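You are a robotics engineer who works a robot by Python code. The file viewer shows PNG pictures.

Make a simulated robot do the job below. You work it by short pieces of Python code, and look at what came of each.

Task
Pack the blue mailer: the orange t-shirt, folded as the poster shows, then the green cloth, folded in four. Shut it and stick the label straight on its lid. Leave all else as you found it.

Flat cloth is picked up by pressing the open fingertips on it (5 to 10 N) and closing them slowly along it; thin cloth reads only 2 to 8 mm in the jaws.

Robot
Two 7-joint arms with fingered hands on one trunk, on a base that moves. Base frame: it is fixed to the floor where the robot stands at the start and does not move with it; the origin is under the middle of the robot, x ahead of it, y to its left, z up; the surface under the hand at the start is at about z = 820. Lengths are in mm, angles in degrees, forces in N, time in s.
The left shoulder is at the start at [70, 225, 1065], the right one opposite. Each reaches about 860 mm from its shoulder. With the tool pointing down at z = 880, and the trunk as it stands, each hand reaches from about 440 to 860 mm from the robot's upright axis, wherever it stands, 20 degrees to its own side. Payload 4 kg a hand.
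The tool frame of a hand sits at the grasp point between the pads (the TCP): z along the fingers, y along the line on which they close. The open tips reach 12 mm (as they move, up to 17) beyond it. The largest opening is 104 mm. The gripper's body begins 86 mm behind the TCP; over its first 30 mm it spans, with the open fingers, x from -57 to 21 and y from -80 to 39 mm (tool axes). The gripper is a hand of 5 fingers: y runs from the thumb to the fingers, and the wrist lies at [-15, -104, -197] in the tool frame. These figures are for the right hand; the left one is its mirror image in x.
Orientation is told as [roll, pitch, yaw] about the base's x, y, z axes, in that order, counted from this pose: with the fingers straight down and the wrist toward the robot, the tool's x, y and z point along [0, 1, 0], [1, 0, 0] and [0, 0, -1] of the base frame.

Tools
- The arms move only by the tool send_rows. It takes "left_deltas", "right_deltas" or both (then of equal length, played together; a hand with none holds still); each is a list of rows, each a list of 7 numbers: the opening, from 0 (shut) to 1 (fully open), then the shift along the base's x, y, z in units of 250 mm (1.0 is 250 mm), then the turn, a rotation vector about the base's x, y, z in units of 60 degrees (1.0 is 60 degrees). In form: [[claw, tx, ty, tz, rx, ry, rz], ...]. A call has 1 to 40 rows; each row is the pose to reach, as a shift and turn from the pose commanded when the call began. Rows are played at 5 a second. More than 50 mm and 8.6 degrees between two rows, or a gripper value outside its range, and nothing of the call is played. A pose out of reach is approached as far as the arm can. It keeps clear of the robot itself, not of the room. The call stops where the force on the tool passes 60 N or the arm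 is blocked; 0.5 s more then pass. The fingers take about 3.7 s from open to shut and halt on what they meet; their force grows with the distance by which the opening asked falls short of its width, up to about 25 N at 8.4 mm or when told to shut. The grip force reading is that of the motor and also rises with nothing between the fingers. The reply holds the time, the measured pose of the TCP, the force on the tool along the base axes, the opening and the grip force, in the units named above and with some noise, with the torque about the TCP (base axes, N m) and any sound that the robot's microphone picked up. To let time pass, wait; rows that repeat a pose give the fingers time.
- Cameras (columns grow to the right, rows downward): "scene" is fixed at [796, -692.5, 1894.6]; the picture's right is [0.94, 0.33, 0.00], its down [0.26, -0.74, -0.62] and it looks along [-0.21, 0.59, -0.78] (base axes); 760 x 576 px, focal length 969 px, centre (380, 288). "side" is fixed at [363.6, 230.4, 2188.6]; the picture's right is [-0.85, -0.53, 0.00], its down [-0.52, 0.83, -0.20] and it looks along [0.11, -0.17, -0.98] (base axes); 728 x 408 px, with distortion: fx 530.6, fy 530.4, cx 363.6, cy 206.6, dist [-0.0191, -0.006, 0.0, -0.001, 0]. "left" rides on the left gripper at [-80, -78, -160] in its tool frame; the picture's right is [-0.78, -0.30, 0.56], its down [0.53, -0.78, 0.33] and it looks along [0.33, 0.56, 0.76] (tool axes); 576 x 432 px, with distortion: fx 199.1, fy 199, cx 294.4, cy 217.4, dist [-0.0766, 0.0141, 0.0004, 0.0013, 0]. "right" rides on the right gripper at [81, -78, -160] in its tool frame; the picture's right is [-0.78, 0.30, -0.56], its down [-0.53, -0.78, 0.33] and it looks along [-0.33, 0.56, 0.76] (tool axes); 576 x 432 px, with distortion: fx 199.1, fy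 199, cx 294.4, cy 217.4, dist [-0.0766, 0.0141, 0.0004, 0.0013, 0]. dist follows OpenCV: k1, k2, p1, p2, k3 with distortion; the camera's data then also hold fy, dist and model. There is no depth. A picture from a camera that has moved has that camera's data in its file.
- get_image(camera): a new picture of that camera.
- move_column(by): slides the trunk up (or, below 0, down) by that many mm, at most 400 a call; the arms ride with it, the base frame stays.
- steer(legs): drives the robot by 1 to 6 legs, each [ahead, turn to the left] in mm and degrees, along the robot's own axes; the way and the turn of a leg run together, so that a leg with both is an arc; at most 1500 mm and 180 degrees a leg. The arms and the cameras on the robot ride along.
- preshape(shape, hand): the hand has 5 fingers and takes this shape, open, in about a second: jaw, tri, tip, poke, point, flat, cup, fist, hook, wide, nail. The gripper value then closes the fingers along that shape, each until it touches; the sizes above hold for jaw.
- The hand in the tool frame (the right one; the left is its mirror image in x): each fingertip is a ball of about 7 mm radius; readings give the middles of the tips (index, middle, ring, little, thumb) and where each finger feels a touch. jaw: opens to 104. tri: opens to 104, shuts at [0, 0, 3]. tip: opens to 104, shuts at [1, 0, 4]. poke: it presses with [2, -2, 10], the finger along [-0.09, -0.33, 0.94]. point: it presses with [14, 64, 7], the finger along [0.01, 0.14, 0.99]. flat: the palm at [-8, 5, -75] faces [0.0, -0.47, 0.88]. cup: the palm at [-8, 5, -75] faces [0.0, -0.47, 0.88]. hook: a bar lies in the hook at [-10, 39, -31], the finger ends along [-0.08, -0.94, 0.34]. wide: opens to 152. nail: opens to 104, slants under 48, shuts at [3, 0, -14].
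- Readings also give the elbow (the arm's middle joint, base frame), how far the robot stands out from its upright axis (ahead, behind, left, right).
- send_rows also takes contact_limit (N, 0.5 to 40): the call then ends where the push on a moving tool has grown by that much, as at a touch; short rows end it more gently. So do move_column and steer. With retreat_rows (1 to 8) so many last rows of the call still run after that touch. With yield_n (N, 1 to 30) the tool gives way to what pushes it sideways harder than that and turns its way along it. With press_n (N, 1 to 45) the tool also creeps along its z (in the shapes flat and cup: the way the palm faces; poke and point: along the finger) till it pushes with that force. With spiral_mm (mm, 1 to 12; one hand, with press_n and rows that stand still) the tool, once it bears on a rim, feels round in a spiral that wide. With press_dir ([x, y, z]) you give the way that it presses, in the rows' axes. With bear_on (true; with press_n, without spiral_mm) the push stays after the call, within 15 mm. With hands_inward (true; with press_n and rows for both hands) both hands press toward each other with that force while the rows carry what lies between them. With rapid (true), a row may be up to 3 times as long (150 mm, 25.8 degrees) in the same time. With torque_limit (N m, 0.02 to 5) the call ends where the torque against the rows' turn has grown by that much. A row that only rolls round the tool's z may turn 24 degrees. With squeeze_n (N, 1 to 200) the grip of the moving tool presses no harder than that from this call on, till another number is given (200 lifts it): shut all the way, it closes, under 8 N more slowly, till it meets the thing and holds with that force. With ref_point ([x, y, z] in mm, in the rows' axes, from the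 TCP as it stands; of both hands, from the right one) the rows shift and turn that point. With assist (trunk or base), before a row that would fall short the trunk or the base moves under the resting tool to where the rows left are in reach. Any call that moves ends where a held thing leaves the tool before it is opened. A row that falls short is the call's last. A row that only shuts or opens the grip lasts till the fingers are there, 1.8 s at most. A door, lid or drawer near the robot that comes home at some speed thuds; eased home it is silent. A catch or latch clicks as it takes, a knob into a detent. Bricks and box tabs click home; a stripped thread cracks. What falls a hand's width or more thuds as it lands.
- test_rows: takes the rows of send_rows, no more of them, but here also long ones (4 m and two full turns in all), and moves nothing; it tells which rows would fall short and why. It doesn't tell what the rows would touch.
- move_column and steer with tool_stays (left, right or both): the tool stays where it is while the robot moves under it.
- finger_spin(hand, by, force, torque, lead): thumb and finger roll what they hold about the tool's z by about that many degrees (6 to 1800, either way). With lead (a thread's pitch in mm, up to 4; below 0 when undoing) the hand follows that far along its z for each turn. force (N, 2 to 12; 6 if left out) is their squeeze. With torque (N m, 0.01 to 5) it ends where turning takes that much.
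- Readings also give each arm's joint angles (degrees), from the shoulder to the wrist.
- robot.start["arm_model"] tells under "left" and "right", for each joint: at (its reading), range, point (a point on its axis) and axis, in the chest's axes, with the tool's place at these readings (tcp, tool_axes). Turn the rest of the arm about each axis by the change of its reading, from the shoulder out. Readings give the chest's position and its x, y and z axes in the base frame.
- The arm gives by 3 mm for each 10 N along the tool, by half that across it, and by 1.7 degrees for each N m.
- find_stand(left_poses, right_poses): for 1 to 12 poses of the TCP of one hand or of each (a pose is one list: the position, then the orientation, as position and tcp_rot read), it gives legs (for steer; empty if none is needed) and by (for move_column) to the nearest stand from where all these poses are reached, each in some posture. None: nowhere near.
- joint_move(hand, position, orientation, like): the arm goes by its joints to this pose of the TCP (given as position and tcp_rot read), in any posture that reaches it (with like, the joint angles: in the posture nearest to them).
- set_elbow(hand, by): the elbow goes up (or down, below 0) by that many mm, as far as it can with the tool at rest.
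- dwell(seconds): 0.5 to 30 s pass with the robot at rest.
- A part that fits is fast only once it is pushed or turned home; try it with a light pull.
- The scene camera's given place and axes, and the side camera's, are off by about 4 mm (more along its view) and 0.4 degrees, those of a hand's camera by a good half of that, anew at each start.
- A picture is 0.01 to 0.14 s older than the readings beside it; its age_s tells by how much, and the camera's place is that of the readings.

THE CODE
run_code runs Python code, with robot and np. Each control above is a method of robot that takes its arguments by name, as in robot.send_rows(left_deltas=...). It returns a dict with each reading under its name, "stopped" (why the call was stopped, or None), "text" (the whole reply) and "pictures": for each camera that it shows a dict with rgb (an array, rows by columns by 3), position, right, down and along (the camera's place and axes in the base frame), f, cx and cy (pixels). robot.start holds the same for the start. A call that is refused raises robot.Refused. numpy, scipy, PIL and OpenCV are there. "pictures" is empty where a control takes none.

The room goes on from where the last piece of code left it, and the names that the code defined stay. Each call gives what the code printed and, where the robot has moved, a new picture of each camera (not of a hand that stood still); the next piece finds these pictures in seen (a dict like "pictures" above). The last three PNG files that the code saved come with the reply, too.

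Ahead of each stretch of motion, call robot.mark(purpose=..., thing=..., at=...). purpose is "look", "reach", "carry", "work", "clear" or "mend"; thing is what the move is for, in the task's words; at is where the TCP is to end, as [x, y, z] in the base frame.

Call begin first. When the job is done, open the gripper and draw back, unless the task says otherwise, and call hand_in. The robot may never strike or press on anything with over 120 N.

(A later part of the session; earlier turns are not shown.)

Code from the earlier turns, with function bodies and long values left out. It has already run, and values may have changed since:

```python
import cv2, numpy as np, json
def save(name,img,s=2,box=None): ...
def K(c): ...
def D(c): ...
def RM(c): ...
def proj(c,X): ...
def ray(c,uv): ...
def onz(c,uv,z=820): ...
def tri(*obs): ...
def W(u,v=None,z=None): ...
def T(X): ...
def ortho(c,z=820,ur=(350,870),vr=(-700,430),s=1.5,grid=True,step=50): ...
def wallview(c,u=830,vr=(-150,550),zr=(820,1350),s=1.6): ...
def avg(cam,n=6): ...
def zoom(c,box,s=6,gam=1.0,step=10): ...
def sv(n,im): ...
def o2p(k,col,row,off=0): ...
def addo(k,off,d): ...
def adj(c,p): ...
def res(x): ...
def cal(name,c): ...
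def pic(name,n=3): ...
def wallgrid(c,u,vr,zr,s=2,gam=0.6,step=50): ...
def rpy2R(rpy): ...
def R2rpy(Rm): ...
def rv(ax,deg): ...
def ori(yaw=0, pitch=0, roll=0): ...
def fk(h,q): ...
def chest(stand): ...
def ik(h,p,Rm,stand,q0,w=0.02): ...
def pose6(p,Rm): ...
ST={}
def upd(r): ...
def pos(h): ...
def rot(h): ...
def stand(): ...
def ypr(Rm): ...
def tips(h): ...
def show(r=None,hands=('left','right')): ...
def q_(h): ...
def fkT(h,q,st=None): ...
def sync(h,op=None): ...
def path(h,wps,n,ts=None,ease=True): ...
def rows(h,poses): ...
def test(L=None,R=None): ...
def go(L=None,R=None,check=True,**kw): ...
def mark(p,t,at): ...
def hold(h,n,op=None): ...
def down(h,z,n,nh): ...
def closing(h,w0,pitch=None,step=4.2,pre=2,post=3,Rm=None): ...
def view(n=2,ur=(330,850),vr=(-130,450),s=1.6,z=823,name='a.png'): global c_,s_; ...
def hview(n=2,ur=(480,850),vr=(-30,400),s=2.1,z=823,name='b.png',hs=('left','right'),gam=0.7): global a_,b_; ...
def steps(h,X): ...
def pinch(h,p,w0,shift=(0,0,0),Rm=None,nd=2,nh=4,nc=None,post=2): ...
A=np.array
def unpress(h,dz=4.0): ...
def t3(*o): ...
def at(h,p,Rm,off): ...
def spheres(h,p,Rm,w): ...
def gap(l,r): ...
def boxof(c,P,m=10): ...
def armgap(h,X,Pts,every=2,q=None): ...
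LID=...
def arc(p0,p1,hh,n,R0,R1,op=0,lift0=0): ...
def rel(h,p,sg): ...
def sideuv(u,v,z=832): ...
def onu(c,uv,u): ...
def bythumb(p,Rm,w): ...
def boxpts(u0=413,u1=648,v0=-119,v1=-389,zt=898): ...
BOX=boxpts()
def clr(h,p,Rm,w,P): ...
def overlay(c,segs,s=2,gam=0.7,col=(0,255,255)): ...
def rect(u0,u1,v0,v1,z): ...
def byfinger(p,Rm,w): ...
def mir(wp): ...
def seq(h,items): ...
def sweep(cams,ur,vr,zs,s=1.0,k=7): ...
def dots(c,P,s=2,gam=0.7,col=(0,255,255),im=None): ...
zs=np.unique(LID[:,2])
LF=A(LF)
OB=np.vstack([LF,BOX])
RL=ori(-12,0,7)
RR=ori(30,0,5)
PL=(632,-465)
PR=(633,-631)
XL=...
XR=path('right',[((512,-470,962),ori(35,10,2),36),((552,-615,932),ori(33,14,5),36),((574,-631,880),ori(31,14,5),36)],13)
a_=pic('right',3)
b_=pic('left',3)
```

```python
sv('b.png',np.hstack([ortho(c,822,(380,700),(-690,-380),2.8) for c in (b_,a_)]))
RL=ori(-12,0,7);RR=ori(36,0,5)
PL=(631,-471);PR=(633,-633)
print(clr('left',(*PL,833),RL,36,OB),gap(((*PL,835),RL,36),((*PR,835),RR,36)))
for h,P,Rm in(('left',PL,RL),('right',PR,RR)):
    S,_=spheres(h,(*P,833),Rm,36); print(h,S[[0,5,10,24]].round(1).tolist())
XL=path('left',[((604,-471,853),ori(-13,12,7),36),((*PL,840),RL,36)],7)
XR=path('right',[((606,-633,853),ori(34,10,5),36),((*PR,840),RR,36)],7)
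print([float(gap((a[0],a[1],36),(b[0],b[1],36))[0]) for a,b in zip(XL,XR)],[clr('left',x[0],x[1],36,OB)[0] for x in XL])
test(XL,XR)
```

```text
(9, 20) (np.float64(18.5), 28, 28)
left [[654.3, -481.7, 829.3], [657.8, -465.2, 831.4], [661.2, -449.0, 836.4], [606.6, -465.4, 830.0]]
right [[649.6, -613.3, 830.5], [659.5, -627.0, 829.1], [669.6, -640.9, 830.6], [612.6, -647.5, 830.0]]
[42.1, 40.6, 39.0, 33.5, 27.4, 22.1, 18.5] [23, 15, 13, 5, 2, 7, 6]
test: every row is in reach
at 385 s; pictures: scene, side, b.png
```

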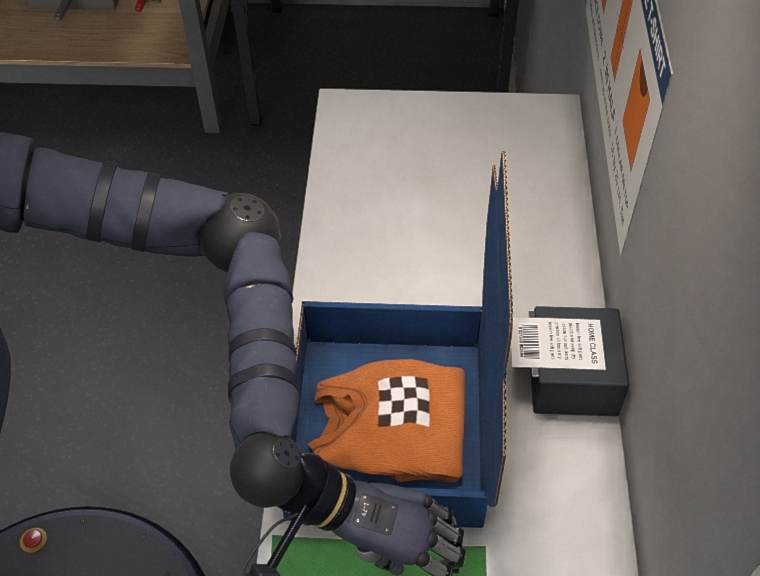

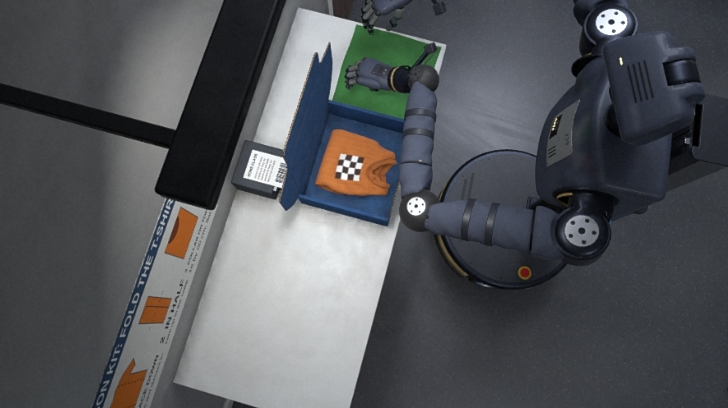

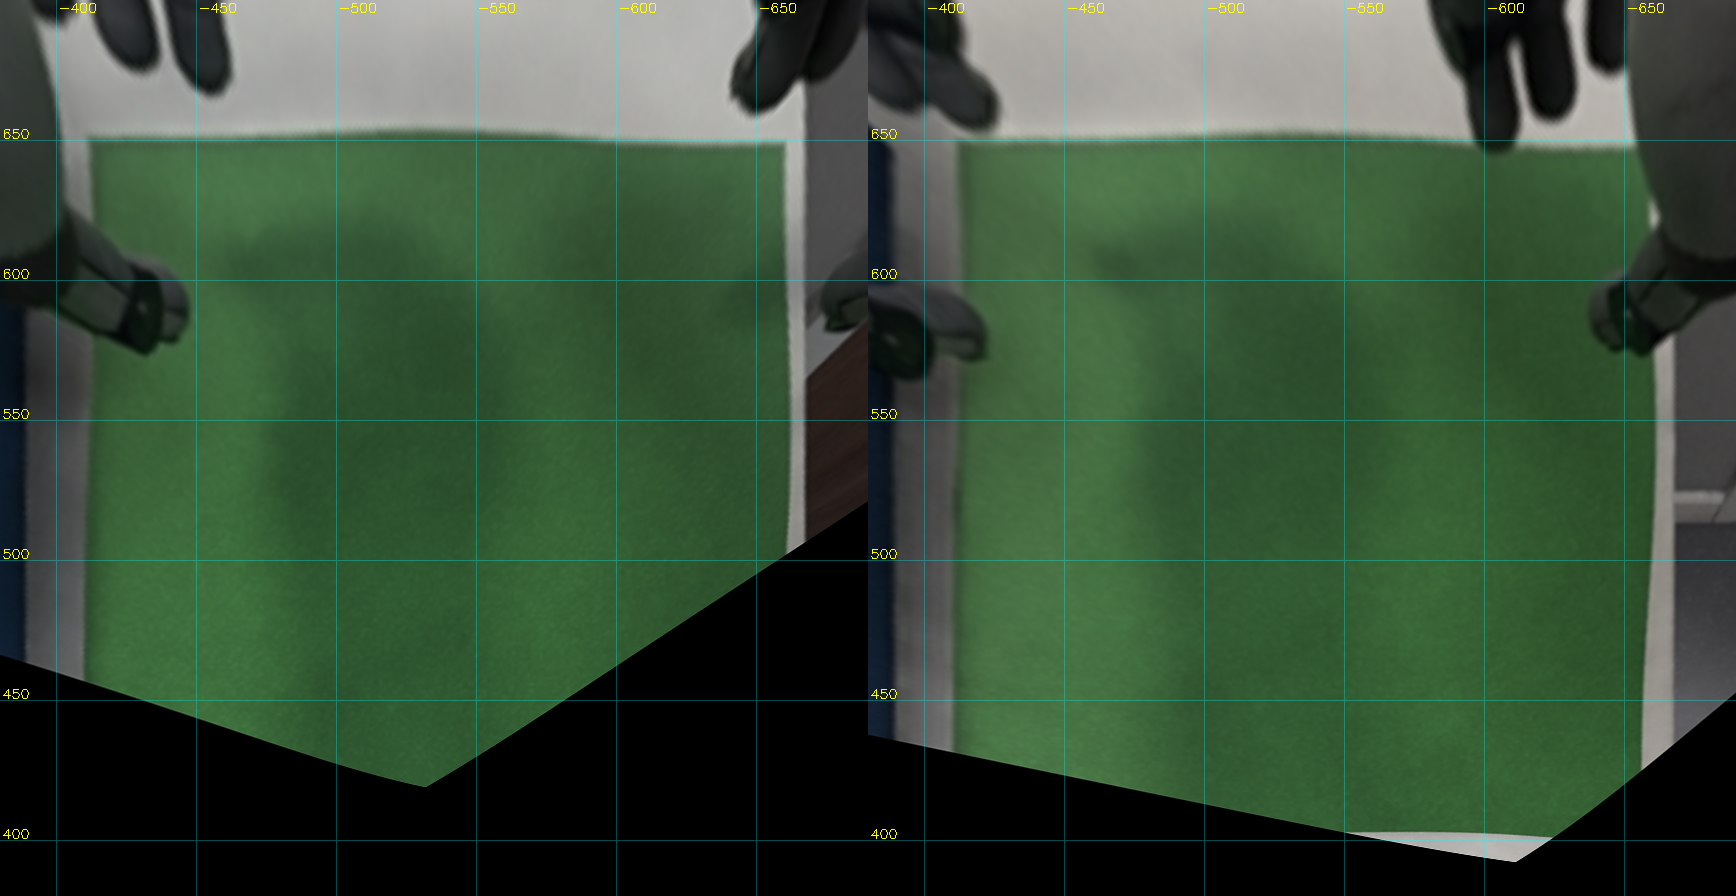

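```python
PL=(632,-472);PR=(635,-633)
XL=path('left',[((604,-475,852),ori(-13,11,8),36),((*PL,839),RL,36)],7)
XR=path('right',[((607,-634,852),ori(34,10,5),36),((*PR,839),RR,36)],7)
print([clr('left',x[0],x[1],36,OB) for x in XL])
mark('reach','green cloth',(633,-552,835))
r=go(L=XL,R=XR)
if r and not r['stopped']:
    mark('work','green cloth',(633,-552,832))
    r=go(L=pinch('left',(*PL,835),36,nc=8,nh=2),R=pinch('right',(*PR,835),36,nc=8,nh=2),check=False,press_n=7,press_dir=[0,0,-1])
    hview(2,(380,700),(-690,-380),2.8,823)
```

```text
[(24, 17), (18, 17), (17, 18), (9, 19), (6, 19), (9, 19), (7, 20)]
test: every row is in reach
t 386.7 stopped: None
  > left joints allow a turn about the tool's z of: [60.0, -20.0]
  > right joints allow a turn about the tool's z of: [160.0, -60.0]
stand [ -20.7 -374.6    2.9 1147.6]
left [ 632.5 -472.2  839. ] ypr [-11.9  -0.    7.1] F [ 0.3 -1.4 -1.3] w 37.4 g 0.1 elbow [ 351. -206. 1062.] q [ 74. -10. -85.  52.  40. -67.  52.]
right [ 634.6 -632.4  839.4] ypr [36.   0.2  4.9] F [-2.3  1.5 -1.2] w 36.1 g 0.1 elbow [ 286. -832. 1100.] q [ 78.  52. -90.  74. 100. -43. -17.]
t 388.5 stopped: stopped in row 5 (left hand): the held thing left the tool; the commanded pose is now the measured one
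  > left_mean force: [0.47, -1.0, 7.47]
  > left_touch: [[-9.5, 24.3, 12.0], -, -, -, -]
  > right_mean force: [-1.91, -0.04, 6.35]
  > right_touch: [-, [-15.4, 20.3, 10.1], -, -, -]
  > left joints allow a turn about the tool's z of: [60.0, -20.0]
  > right joints allow a turn about the tool's z of: [160.0, -50.0]
  > stopped in row 5 (left hand): the held thing left the tool; the commanded pose is now the measured one
stand [ -21.8 -374.3    2.9 1147.5]
left [ 632.9 -473.   833.2] ypr [-11.9   0.8   6.9] F [-0.9 -1.6  3.1] w 28.8 g 0.0 elbow [ 350. -206. 1057.] q [ 73. -10. -85.  52.  38. -66.  53.]
right [ 635.8 -631.4  832.7] ypr [36.   0.6  4.7] F [-2.5  2.2  2.4] w 28.9 g 0.1 elbow [ 287. -831. 1095.] q [ 76.  52. -90.  74. 100. -42. -17.]
at 389 s; pictures: scene, right, left, side, b.png
```

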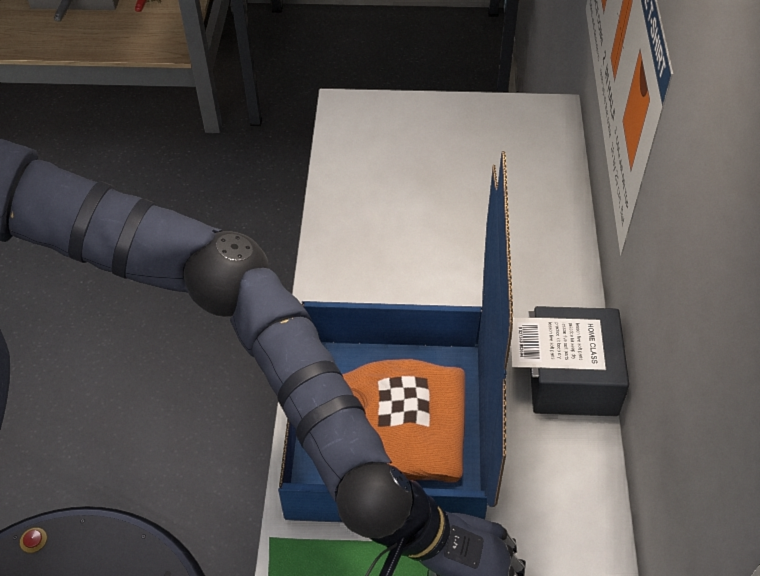

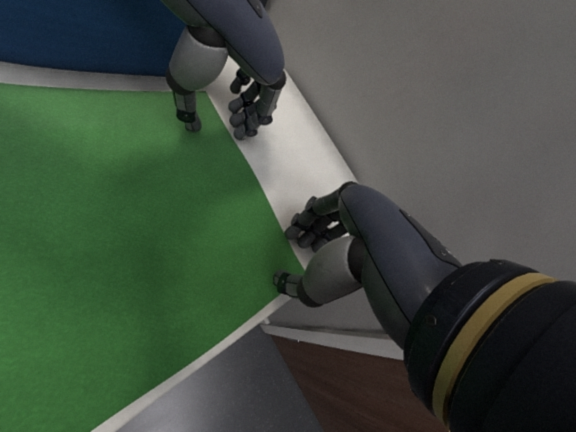

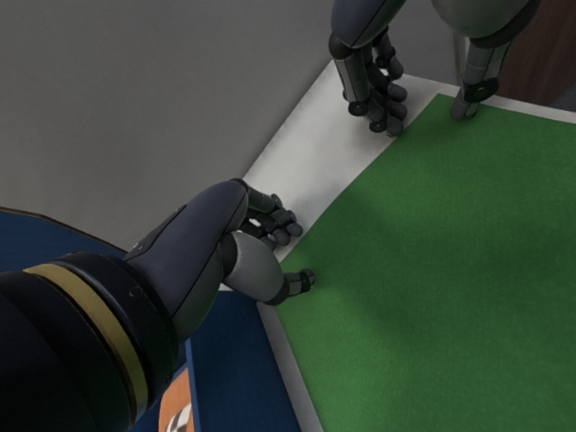

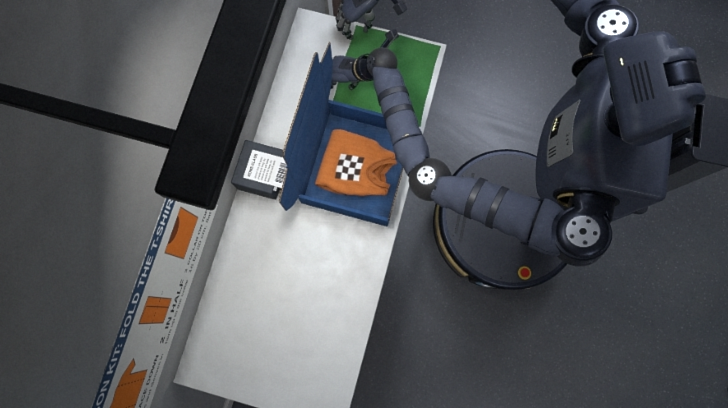

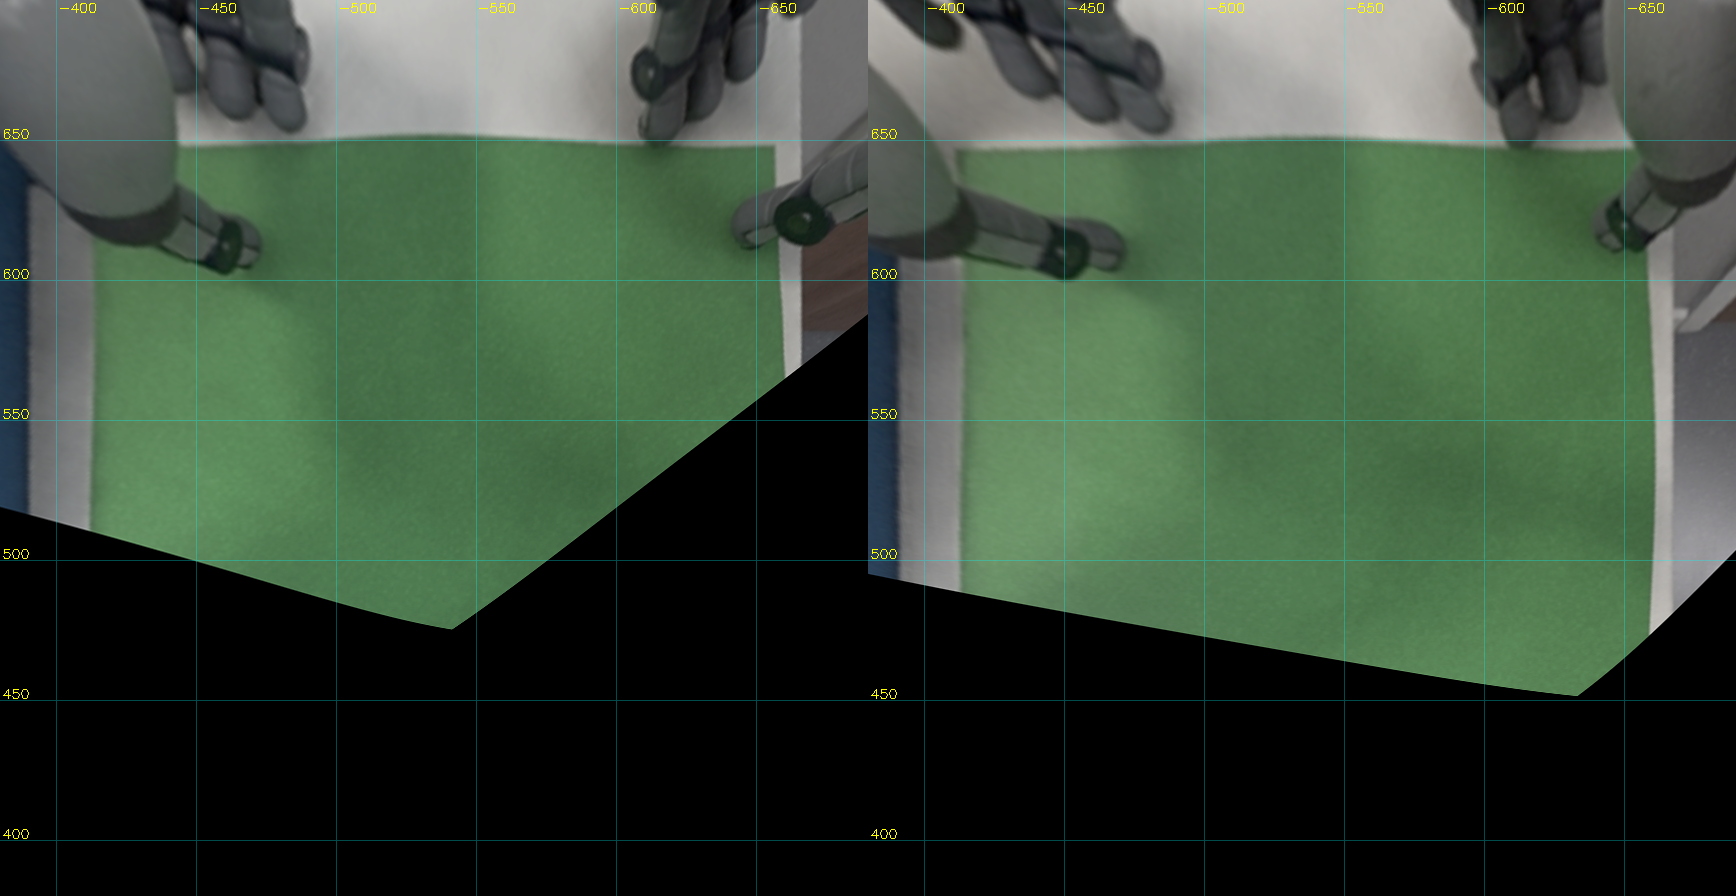

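```python
sync('left',29/104);sync('right',29/104)
RL=ori(-12,2.5,7);RR=ori(36,2.5,4)
XL=pinch('left',(632,-472.5,832),29,Rm=RL,nc=7,nh=2);XR=pinch('right',(635,-632,831.5),29,Rm=RR,nc=7,nh=2)
r=go(L=XL,R=XR,check=False,press_n=7,press_dir=[0,0,-1])
hview(2,(480,700),(-690,-380),2.8,825)
```

```text
t 391.1 stopped: stopped in row 7 (right hand): the held thing left the tool; the commanded pose is now the measured one
  > left_mean force: [-0.11, -2.14, 5.91]
  > left_touch: [-, -, -, -, [-2.6, -16.8, 12.7]]
  > right_mean force: [0.37, 0.44, 6.61]
  > left joints allow a turn about the tool's z of: [60.0, -20.0]
  > right joints allow a turn about the tool's z of: [160.0, -60.0]
  > stopped in row 7 (right hand): the held thing left the tool; the commanded pose is now the measured one
stand [ -21.4 -374.4    2.9 1147.5]
left [ 634.4 -472.2  833.1] ypr [-12.1   2.8   7. ] F [-0.8 -2.1  3.5] w 17.6 g 0.1 elbow [ 350. -200. 1055.] q [ 73.  -9. -86.  54.  36. -66.  55.]
right [ 636.4 -631.3  830.2] ypr [36.   2.5  4. ] F [ 0.2 -0.2  2.8] w 11.2 g 19.3 elbow [ 282. -834. 1093.] q [ 75.  52. -89.  75. 100. -39. -18.]
at 392 s; pictures: scene, right, left, side, b.png
```

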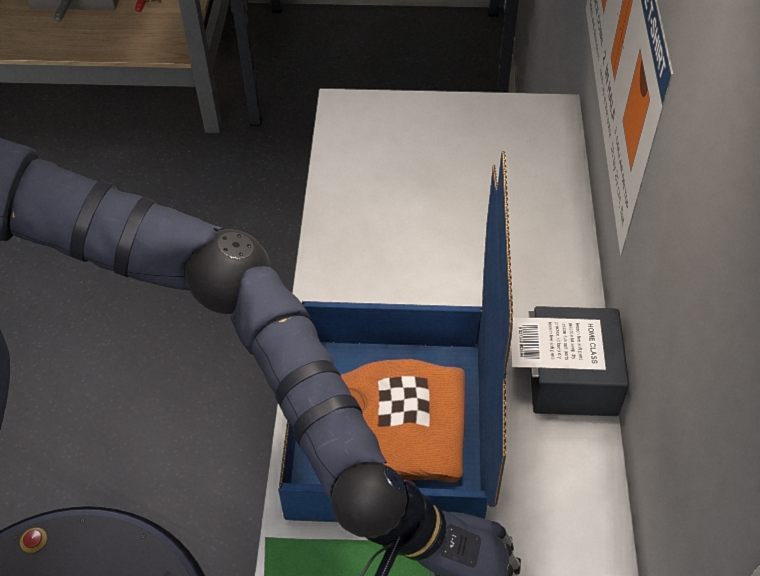

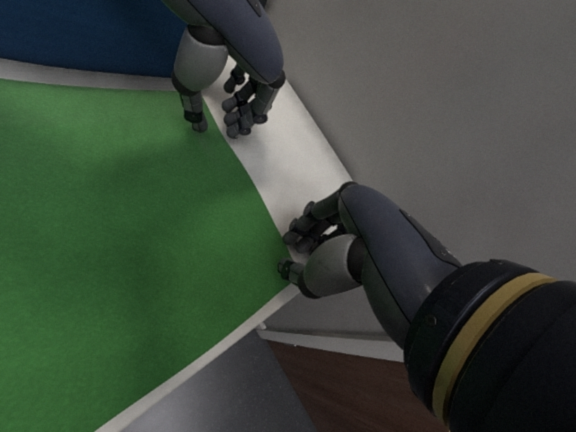

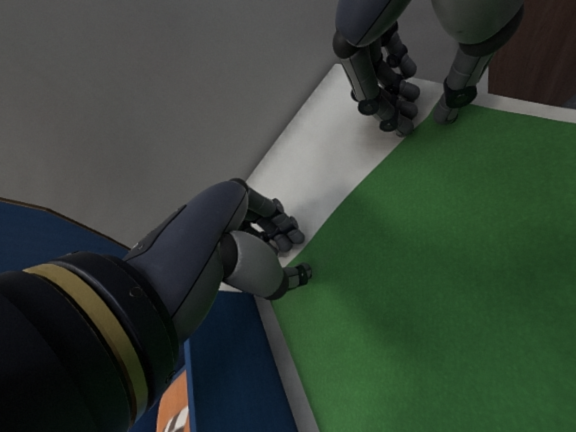

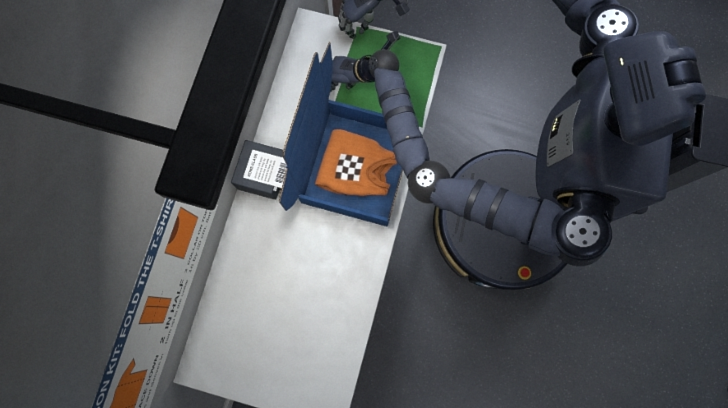

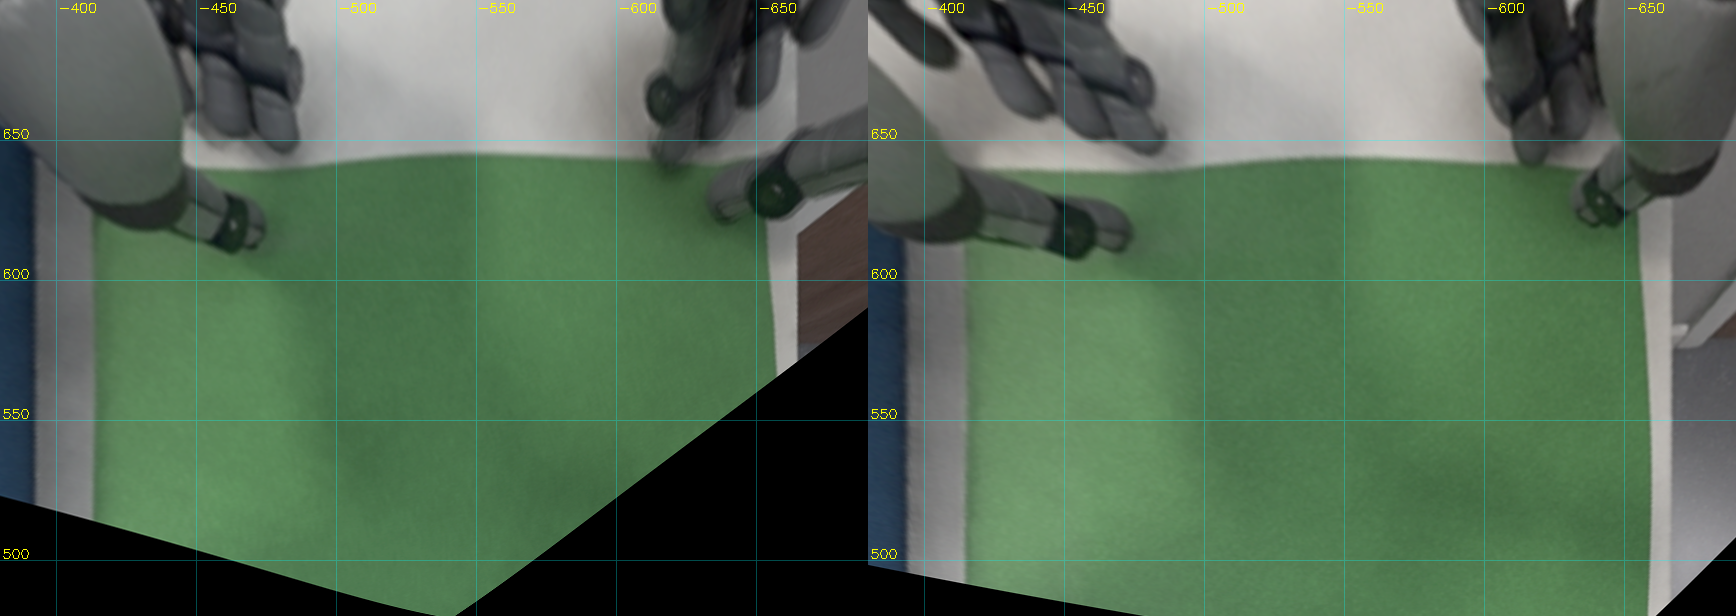

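```python
print(tips('left'),tips('right'))
w0=56
for PL,RL,PR,RR in(((606,-466),ori(-12,1,4),(613,-627),ori(34,1,3)),((606,-468),ori(-16,1,4),(613,-627),ori(32,1,3)),((606,-470),ori(-18,1,3),(613,-627),ori(30,1,3))):
    print(clr('left',(*PL,833),RL,w0,OB),clr('left',(*PL,843),RL,w0,OB),gap(((*PL,835),RL,w0),((*PR,835),RR,w0)))
    for h,P,Rm in(('left',PL,RL),('right',PR,RR)):
        S,_=spheres(h,(*P,833),Rm,w0); print(h,S[[0,5,10,24]].round(1).tolist())
a_=pic('right',3);b_=pic('left',3);s_=pic('side',3)
sv('a.png',np.hstack([zoom(b_,(250,190,350,320),7,0.6),zoom(a_,(250,190,350,320),7,0.6)]))
```

```text
[[ 649.5 -481.2  829.2]
 [ 652.5 -464.9  831.7]
 [ 655.6 -448.9  837.4]
 [ 658.4 -435.2  850.2]
 [ 620.9 -469.2  829.8]] [[ 642.5 -619.8  828.9]
 [ 651.1 -635.   828.8]
 [ 661.5 -648.4  828. ]
 [ 670.5 -658.5  840.3]
 [ 637.8 -628.4  833. ]]
(4, 19) (1, 19) (np.float64(17.6), 28, 28)
left [[639.1, -478.9, 830.2], [642.6, -462.3, 831.4], [646.0, -445.9, 835.6], [571.9, -458.5, 829.4]]
right [[638.6, -602.3, 830.9], [648.1, -616.4, 830.0], [657.7, -630.6, 832.1], [583.9, -646.4, 829.4]]
(6, 19) (2, 19) (np.float64(18.9), 28, 28)
left [[638.1, -483.2, 830.2], [642.8, -466.9, 831.4], [647.3, -450.8, 835.6], [572.5, -458.2, 829.4]]
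right [[639.5, -603.2, 830.9], [648.5, -617.6, 830.0], [657.5, -632.2, 832.1], [583.3, -645.4, 829.4]]
(8, 19) (3, 19) (np.float64(19.3), 28, 28)
left [[637.5, -486.4, 830.3], [642.8, -470.2, 831.2], [647.9, -454.2, 835.1], [572.8, -459.1, 829.4]]
right [[640.3, -604.2, 830.9], [648.8, -618.8, 830.0], [657.3, -633.7, 832.1], [582.7, -644.3, 829.4]]
at 392 s; pictures: a.png
```

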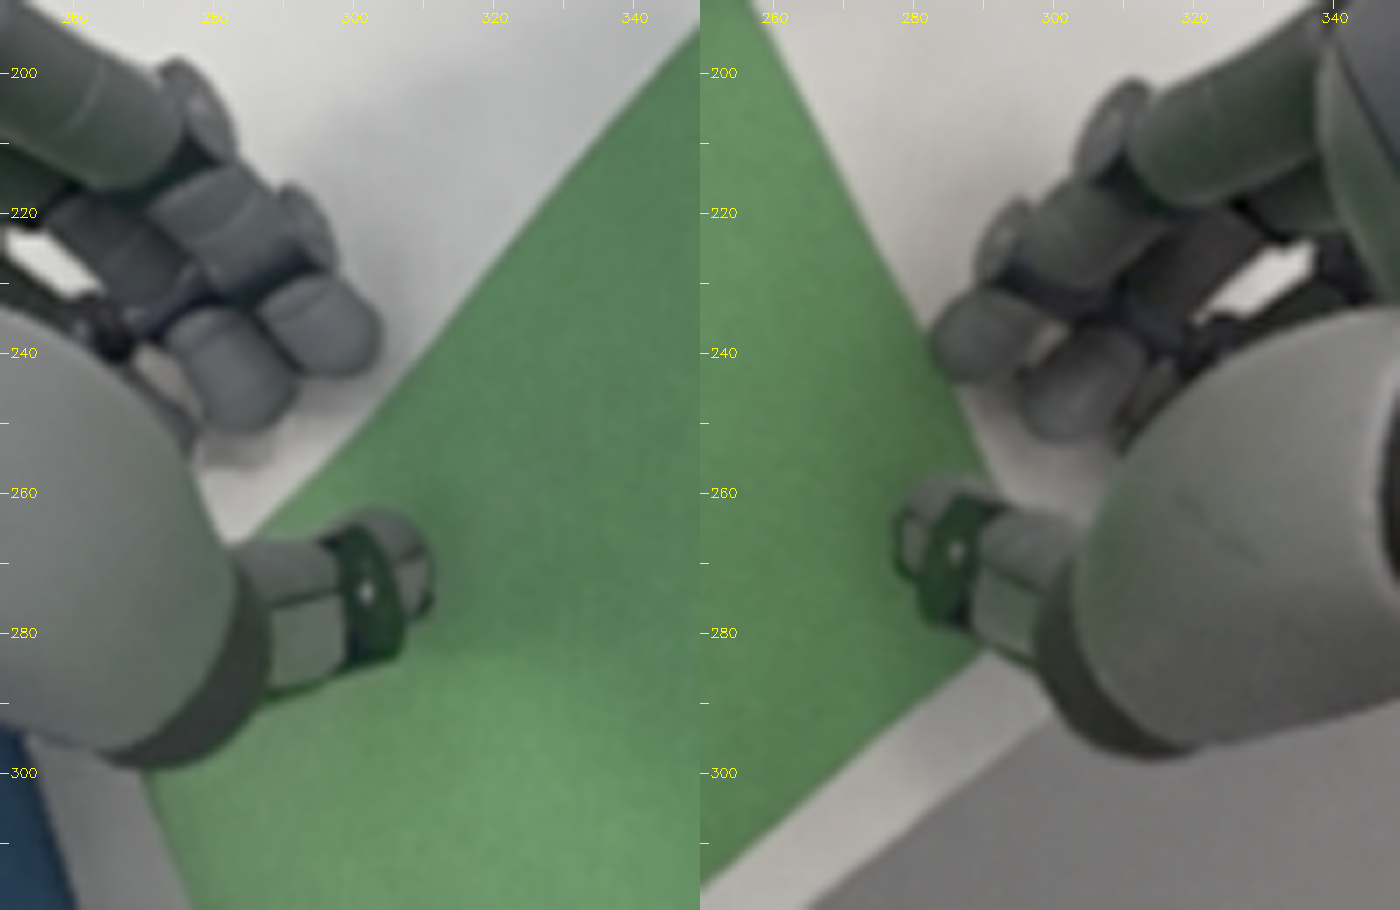

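```python
print(ST['right_fingertips'])
sync('left',17.6/104);sync('right',12/104)
w0=56;PL=(604,-470);RL=ori(-16,1,4);PR=(611,-627);RR=ori(32,1,3)
XL=path('left',[((632,-473,840),ori(-12,2,7),22),((618,-473,841),ori(-14,2,6),42),((*PL,840),RL,w0)],9,ts=[1.5,5,9],ease=False)
XR=path('right',[((634,-631,840),ori(36,2,4),18),((622,-629,841),ori(34,2,4),40),((*PR,840),RR,w0)],9,ts=[1.5,5,9],ease=False)
print([clr('left',x[0],x[1],x[2]*104,OB)[0] for x in XL])
mark('mend','green cloth',(607,-549,840))
r=go(L=XL,R=XR)
if r and not r['stopped']:
    mark('work','green cloth',(607,-549,832))
    r=go(L=pinch('left',(*PL,834),w0,nc=12,nh=3),R=pinch('right',(*PR,834),w0,nc=12,nh=3),check=False,press_n=8,press_dir=[0,0,-1])
    hview(2,(480,700),(-690,-380),2.8,825)
```

```text
[[5.6, 11.7, 2.2], [-11.8, 9.7, 1.0], [-28.7, 10.2, 0.6], [-41.3, 12.0, -12.5], [1.7, 3.0, -2.6]]
[9, 9, 8, 6, 5, 5, 5, 5, 6]
test: every row is in reach
t 394.0 stopped: None
  > left joints allow a turn about the tool's z of: [80.0, -40.0]
  > right joints allow a turn about the tool's z of: [170.0, -80.0]
stand [ -20.7 -374.7    2.9 1147.6]
left [ 603.8 -470.3  837.7] ypr [-15.9   0.8   4.1] F [ 0.9 -1.7 -1.4] w 55.4 g 0.0 elbow [ 352. -167. 1048.] q [ 72.  -3. -84.  66.  38. -68.  54.]
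right [ 611.3 -627.7  838.5] ypr [31.9  1.   2.9] F [ 0.6 -0.6 -2.4] w 55.1 g 0.0 elbow [ 267. -850. 1106.] q [ 78.  57. -93.  85.  88. -39.  -0.]
t 396.4 stopped: stopped in row 8 (left hand): the held thing left the tool; the commanded pose is now the measured one
  > left_mean force: [0.41, -2.11, 8.56]
  > left_touch: [-, -, -, -, [-4.5, -32.7, 12.1]]
  > right_mean force: [0.05, -1.33, 7.97]
  > left joints allow a turn about the tool's z of: [80.0, -40.0]
  > right joints allow a turn about the tool's z of: [170.0, -80.0]
  > stopped in row 8 (left hand): the held thing left the tool; the commanded pose is now the measured one
stand [ -21.1 -374.4    2.9 1147.4]
left [ 604.5 -471.9  832.9] ypr [-16.    1.4   3.9] F [ 0.9 -1.   3.7] w 43.0 g 0.2 elbow [ 351. -168. 1044.] q [ 71.  -3. -84.  65.  37. -67.  55.]
right [ 612.6 -626.5  831.8] ypr [31.9  1.5  2.8] F [-0.1  0.8  0.8] w 30.1 g 3.9 elbow [ 268. -849. 1101.] q [ 77.  56. -92.  85.  87. -38.  -1.]
at 397 s; pictures: scene, right, left, side, b.png
```

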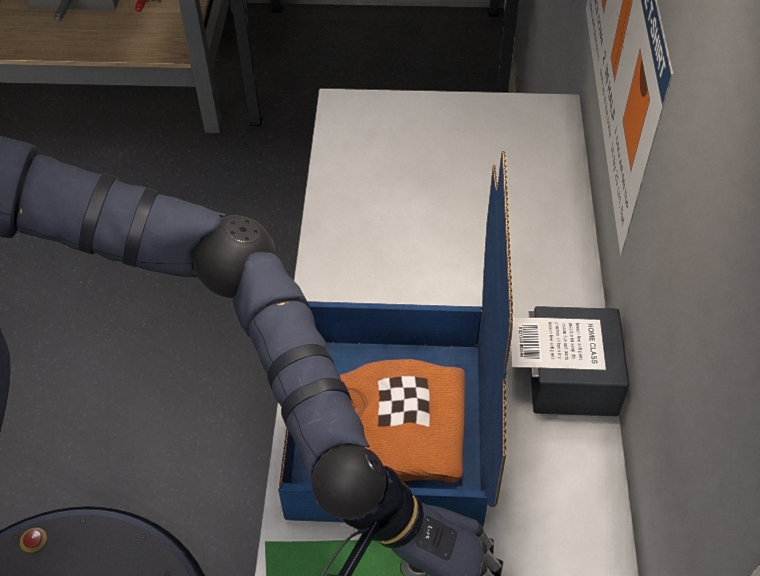

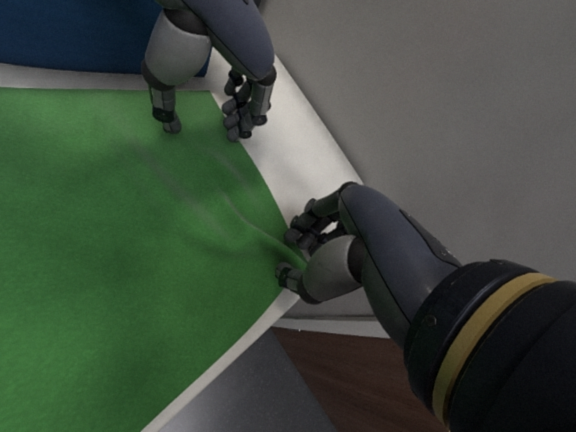

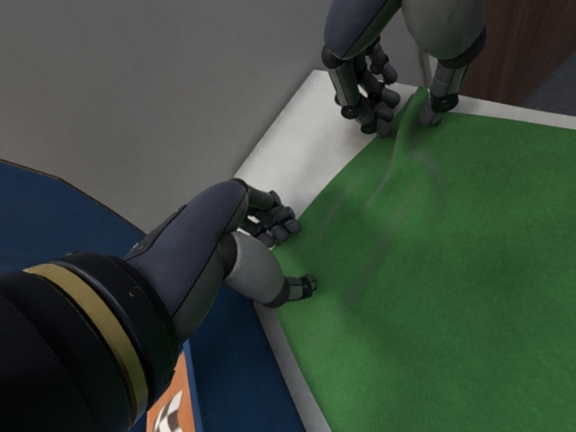

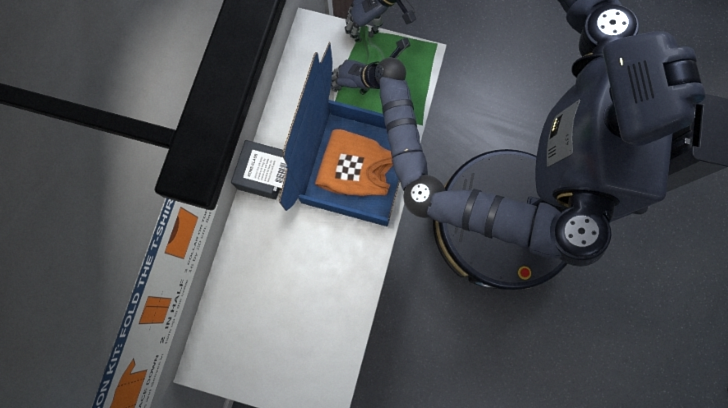

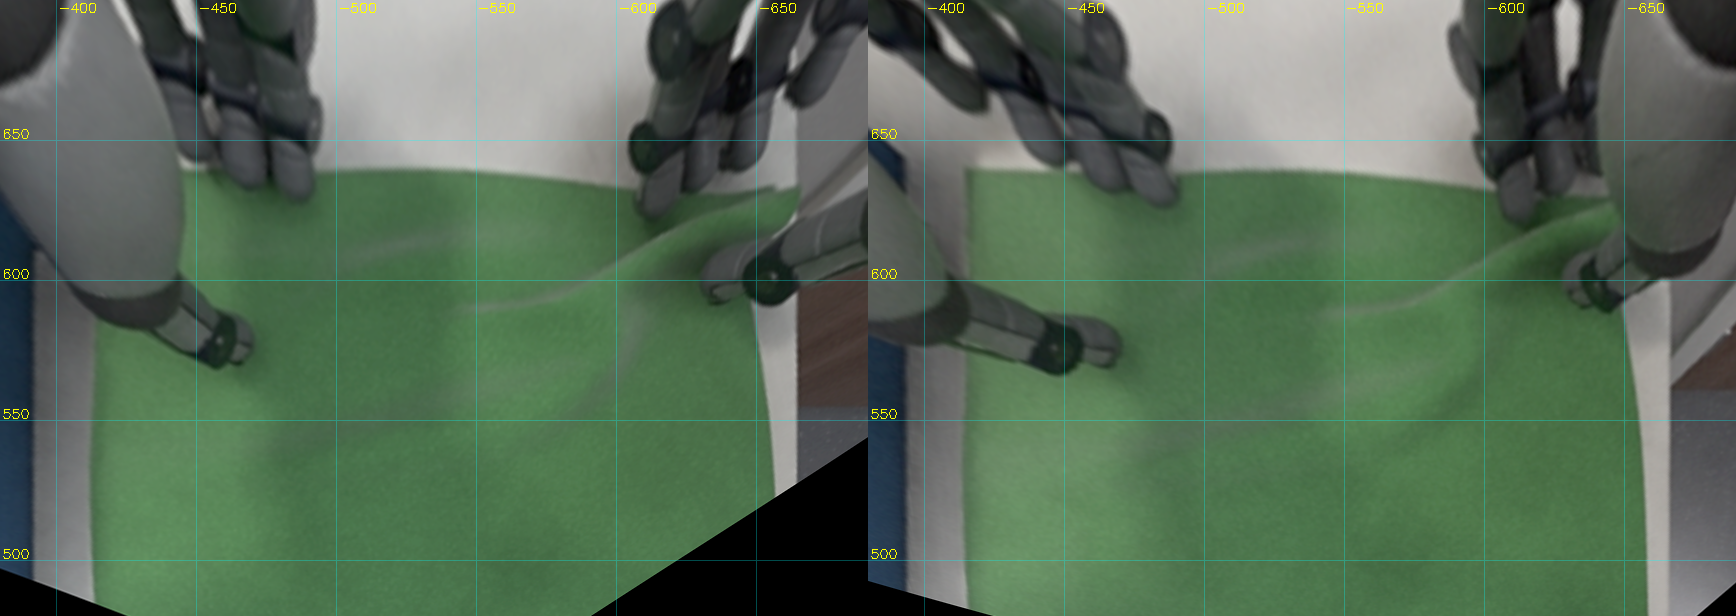

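```python
print(tips('left'),tips('right'))
sync('left',43/104);sync('right',30/104)
RL=ori(-16,-0.6,2);RR=ori(32,1,3)
XL=pinch('left',(604,-471,831.5),43,Rm=RL,nc=10,nh=2);XR=pinch('right',(612,-627,831),30,Rm=RR,nc=10,nh=2)
r=go(L=XL,R=XR,check=False,press_n=9,press_dir=[0,0,-1])
hview(2,(480,700),(-690,-380),2.8,825)
```

```text
[[ 632.  -485.4  828.4]
 [ 635.2 -468.7  830.8]
 [ 639.5 -453.2  835.8]
 [ 645.7 -440.   848.3]
 [ 576.1 -463.9  828.9]] [[ 626.2 -611.   830. ]
 [ 637.6 -624.7  829.2]
 [ 641.6 -640.1  830.8]
 [ 651.5 -652.1  842.5]
 [ 598.5 -635.   829.1]]
t 401.1 stopped: None
  > left_mean force: [1.25, -2.13, 8.69]
  > right_mean force: [-1.03, 0.46, 8.78]
  > left joints allow a turn about the tool's z of: [70.0, -40.0]
  > right joints allow a turn about the tool's z of: [170.0, -80.0]
stand [ -23.  -374.     2.9 1147.6]
left [ 603.9 -471.6  831.7] ypr [-16.   -0.1   1.7] F [-0.5 -1.8  9.6] w 4.9 g 25.2 elbow [ 350. -167. 1042.] q [ 71.  -3. -82.  64.  39. -66.  53.]
right [ 612.4 -626.5  831.4] ypr [31.9  1.4  3. ] F [-2.7 -0.9  8.4] w 5.8 g 25.0 elbow [ 269. -847. 1100.] q [ 76.  56. -92.  84.  88. -38.  -2.]
at 401 s; pictures: scene, right, left, side, b.png
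```

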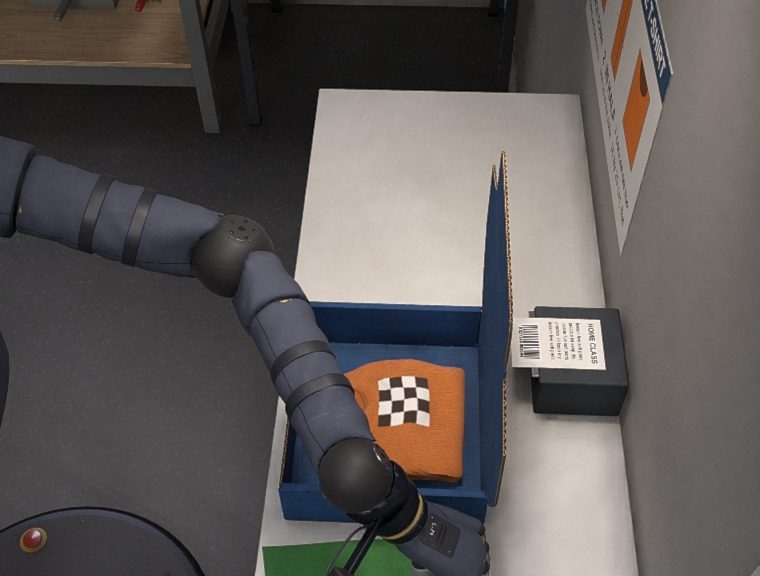

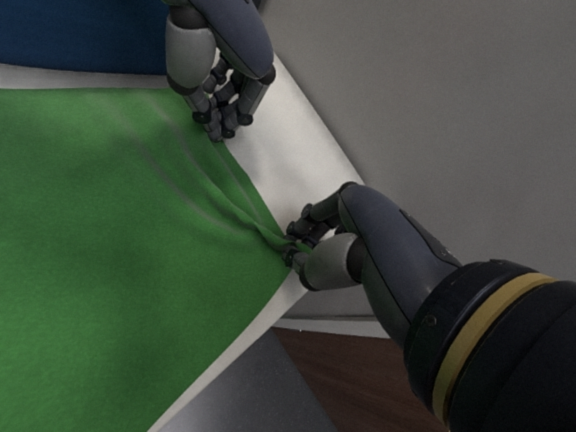

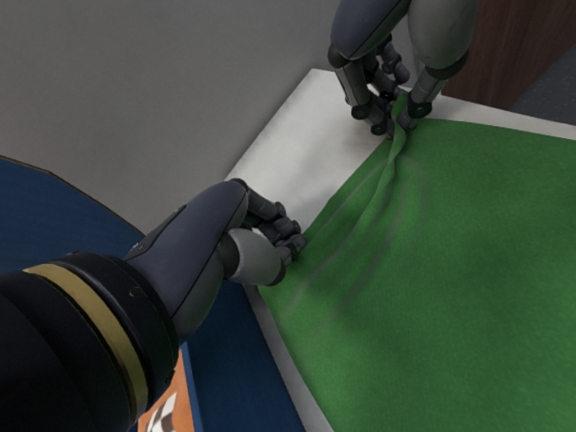

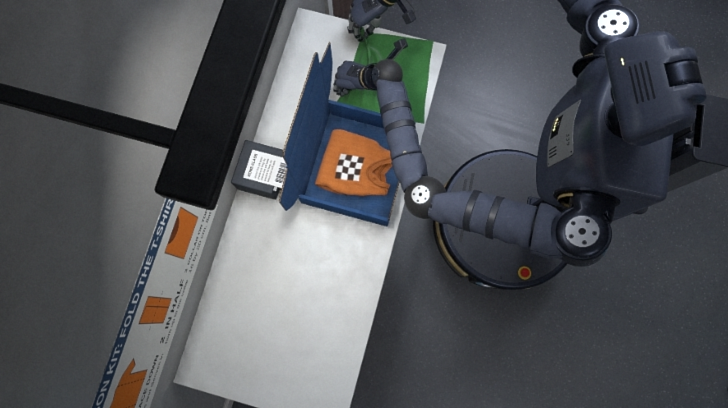

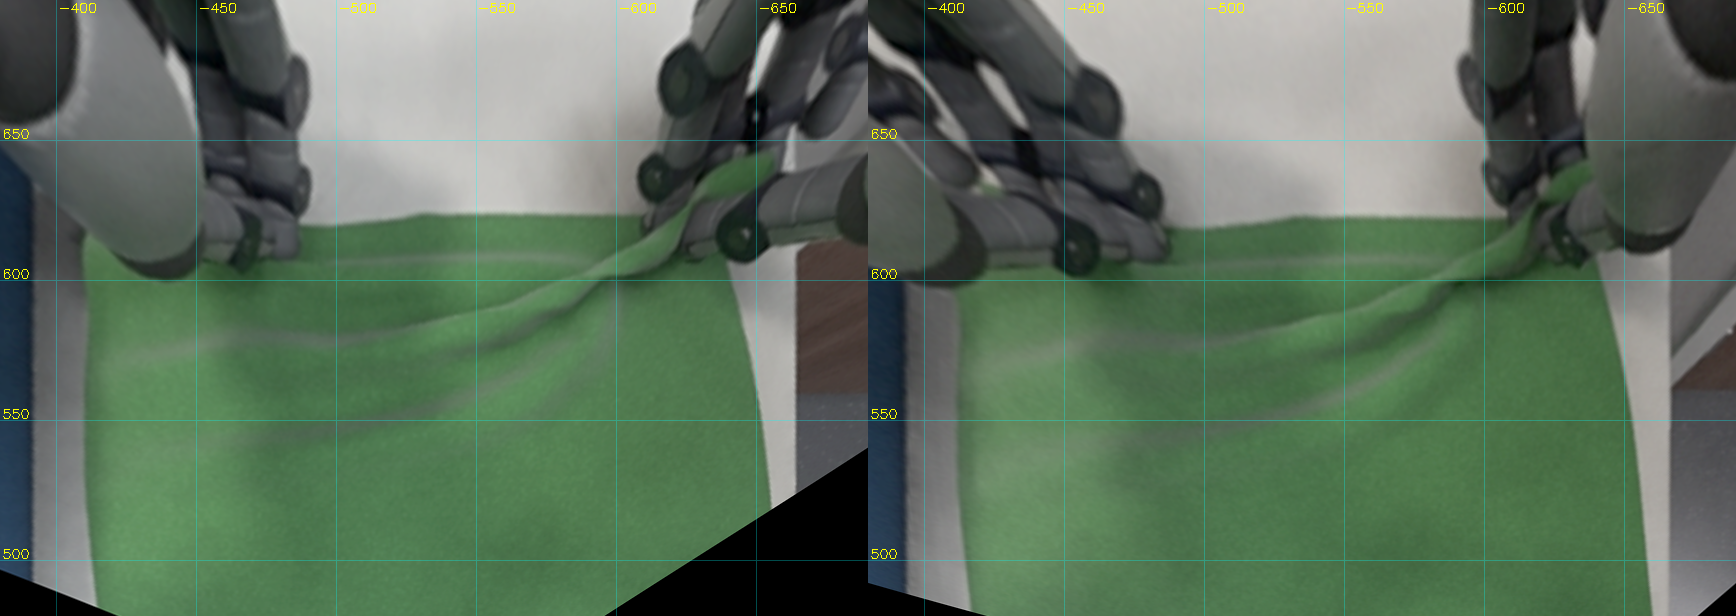

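```python
a_=pic('right',4);b_=pic('left',4);s_=pic('side',3)
sv('a.png',np.hstack([zoom(b_,(245,200,345,320),7.5,0.55),zoom(a_,(165,65,265,185),7.5,0.55)]))
sv('b.png',ortho(s_,823,(350,700),(-690,-380),2.6))
print(tips('left'),ST['left_fingertips'])
```

```text
[[ 610.5 -480.6  828.3]
 [ 613.  -462.6  829.6]
 [ 617.  -446.5  832.6]
 [ 624.3 -433.1  844.6]
 [ 609.6 -473.   834.4]] [[-6.9, 8.8, 3.2], [11.1, 6.2, 2.4], [27.7, 5.6, -0.1], [43.0, 8.9, -11.6], [0.3, 5.8, -2.7]]
at 401 s; pictures: a.png, b.png
```

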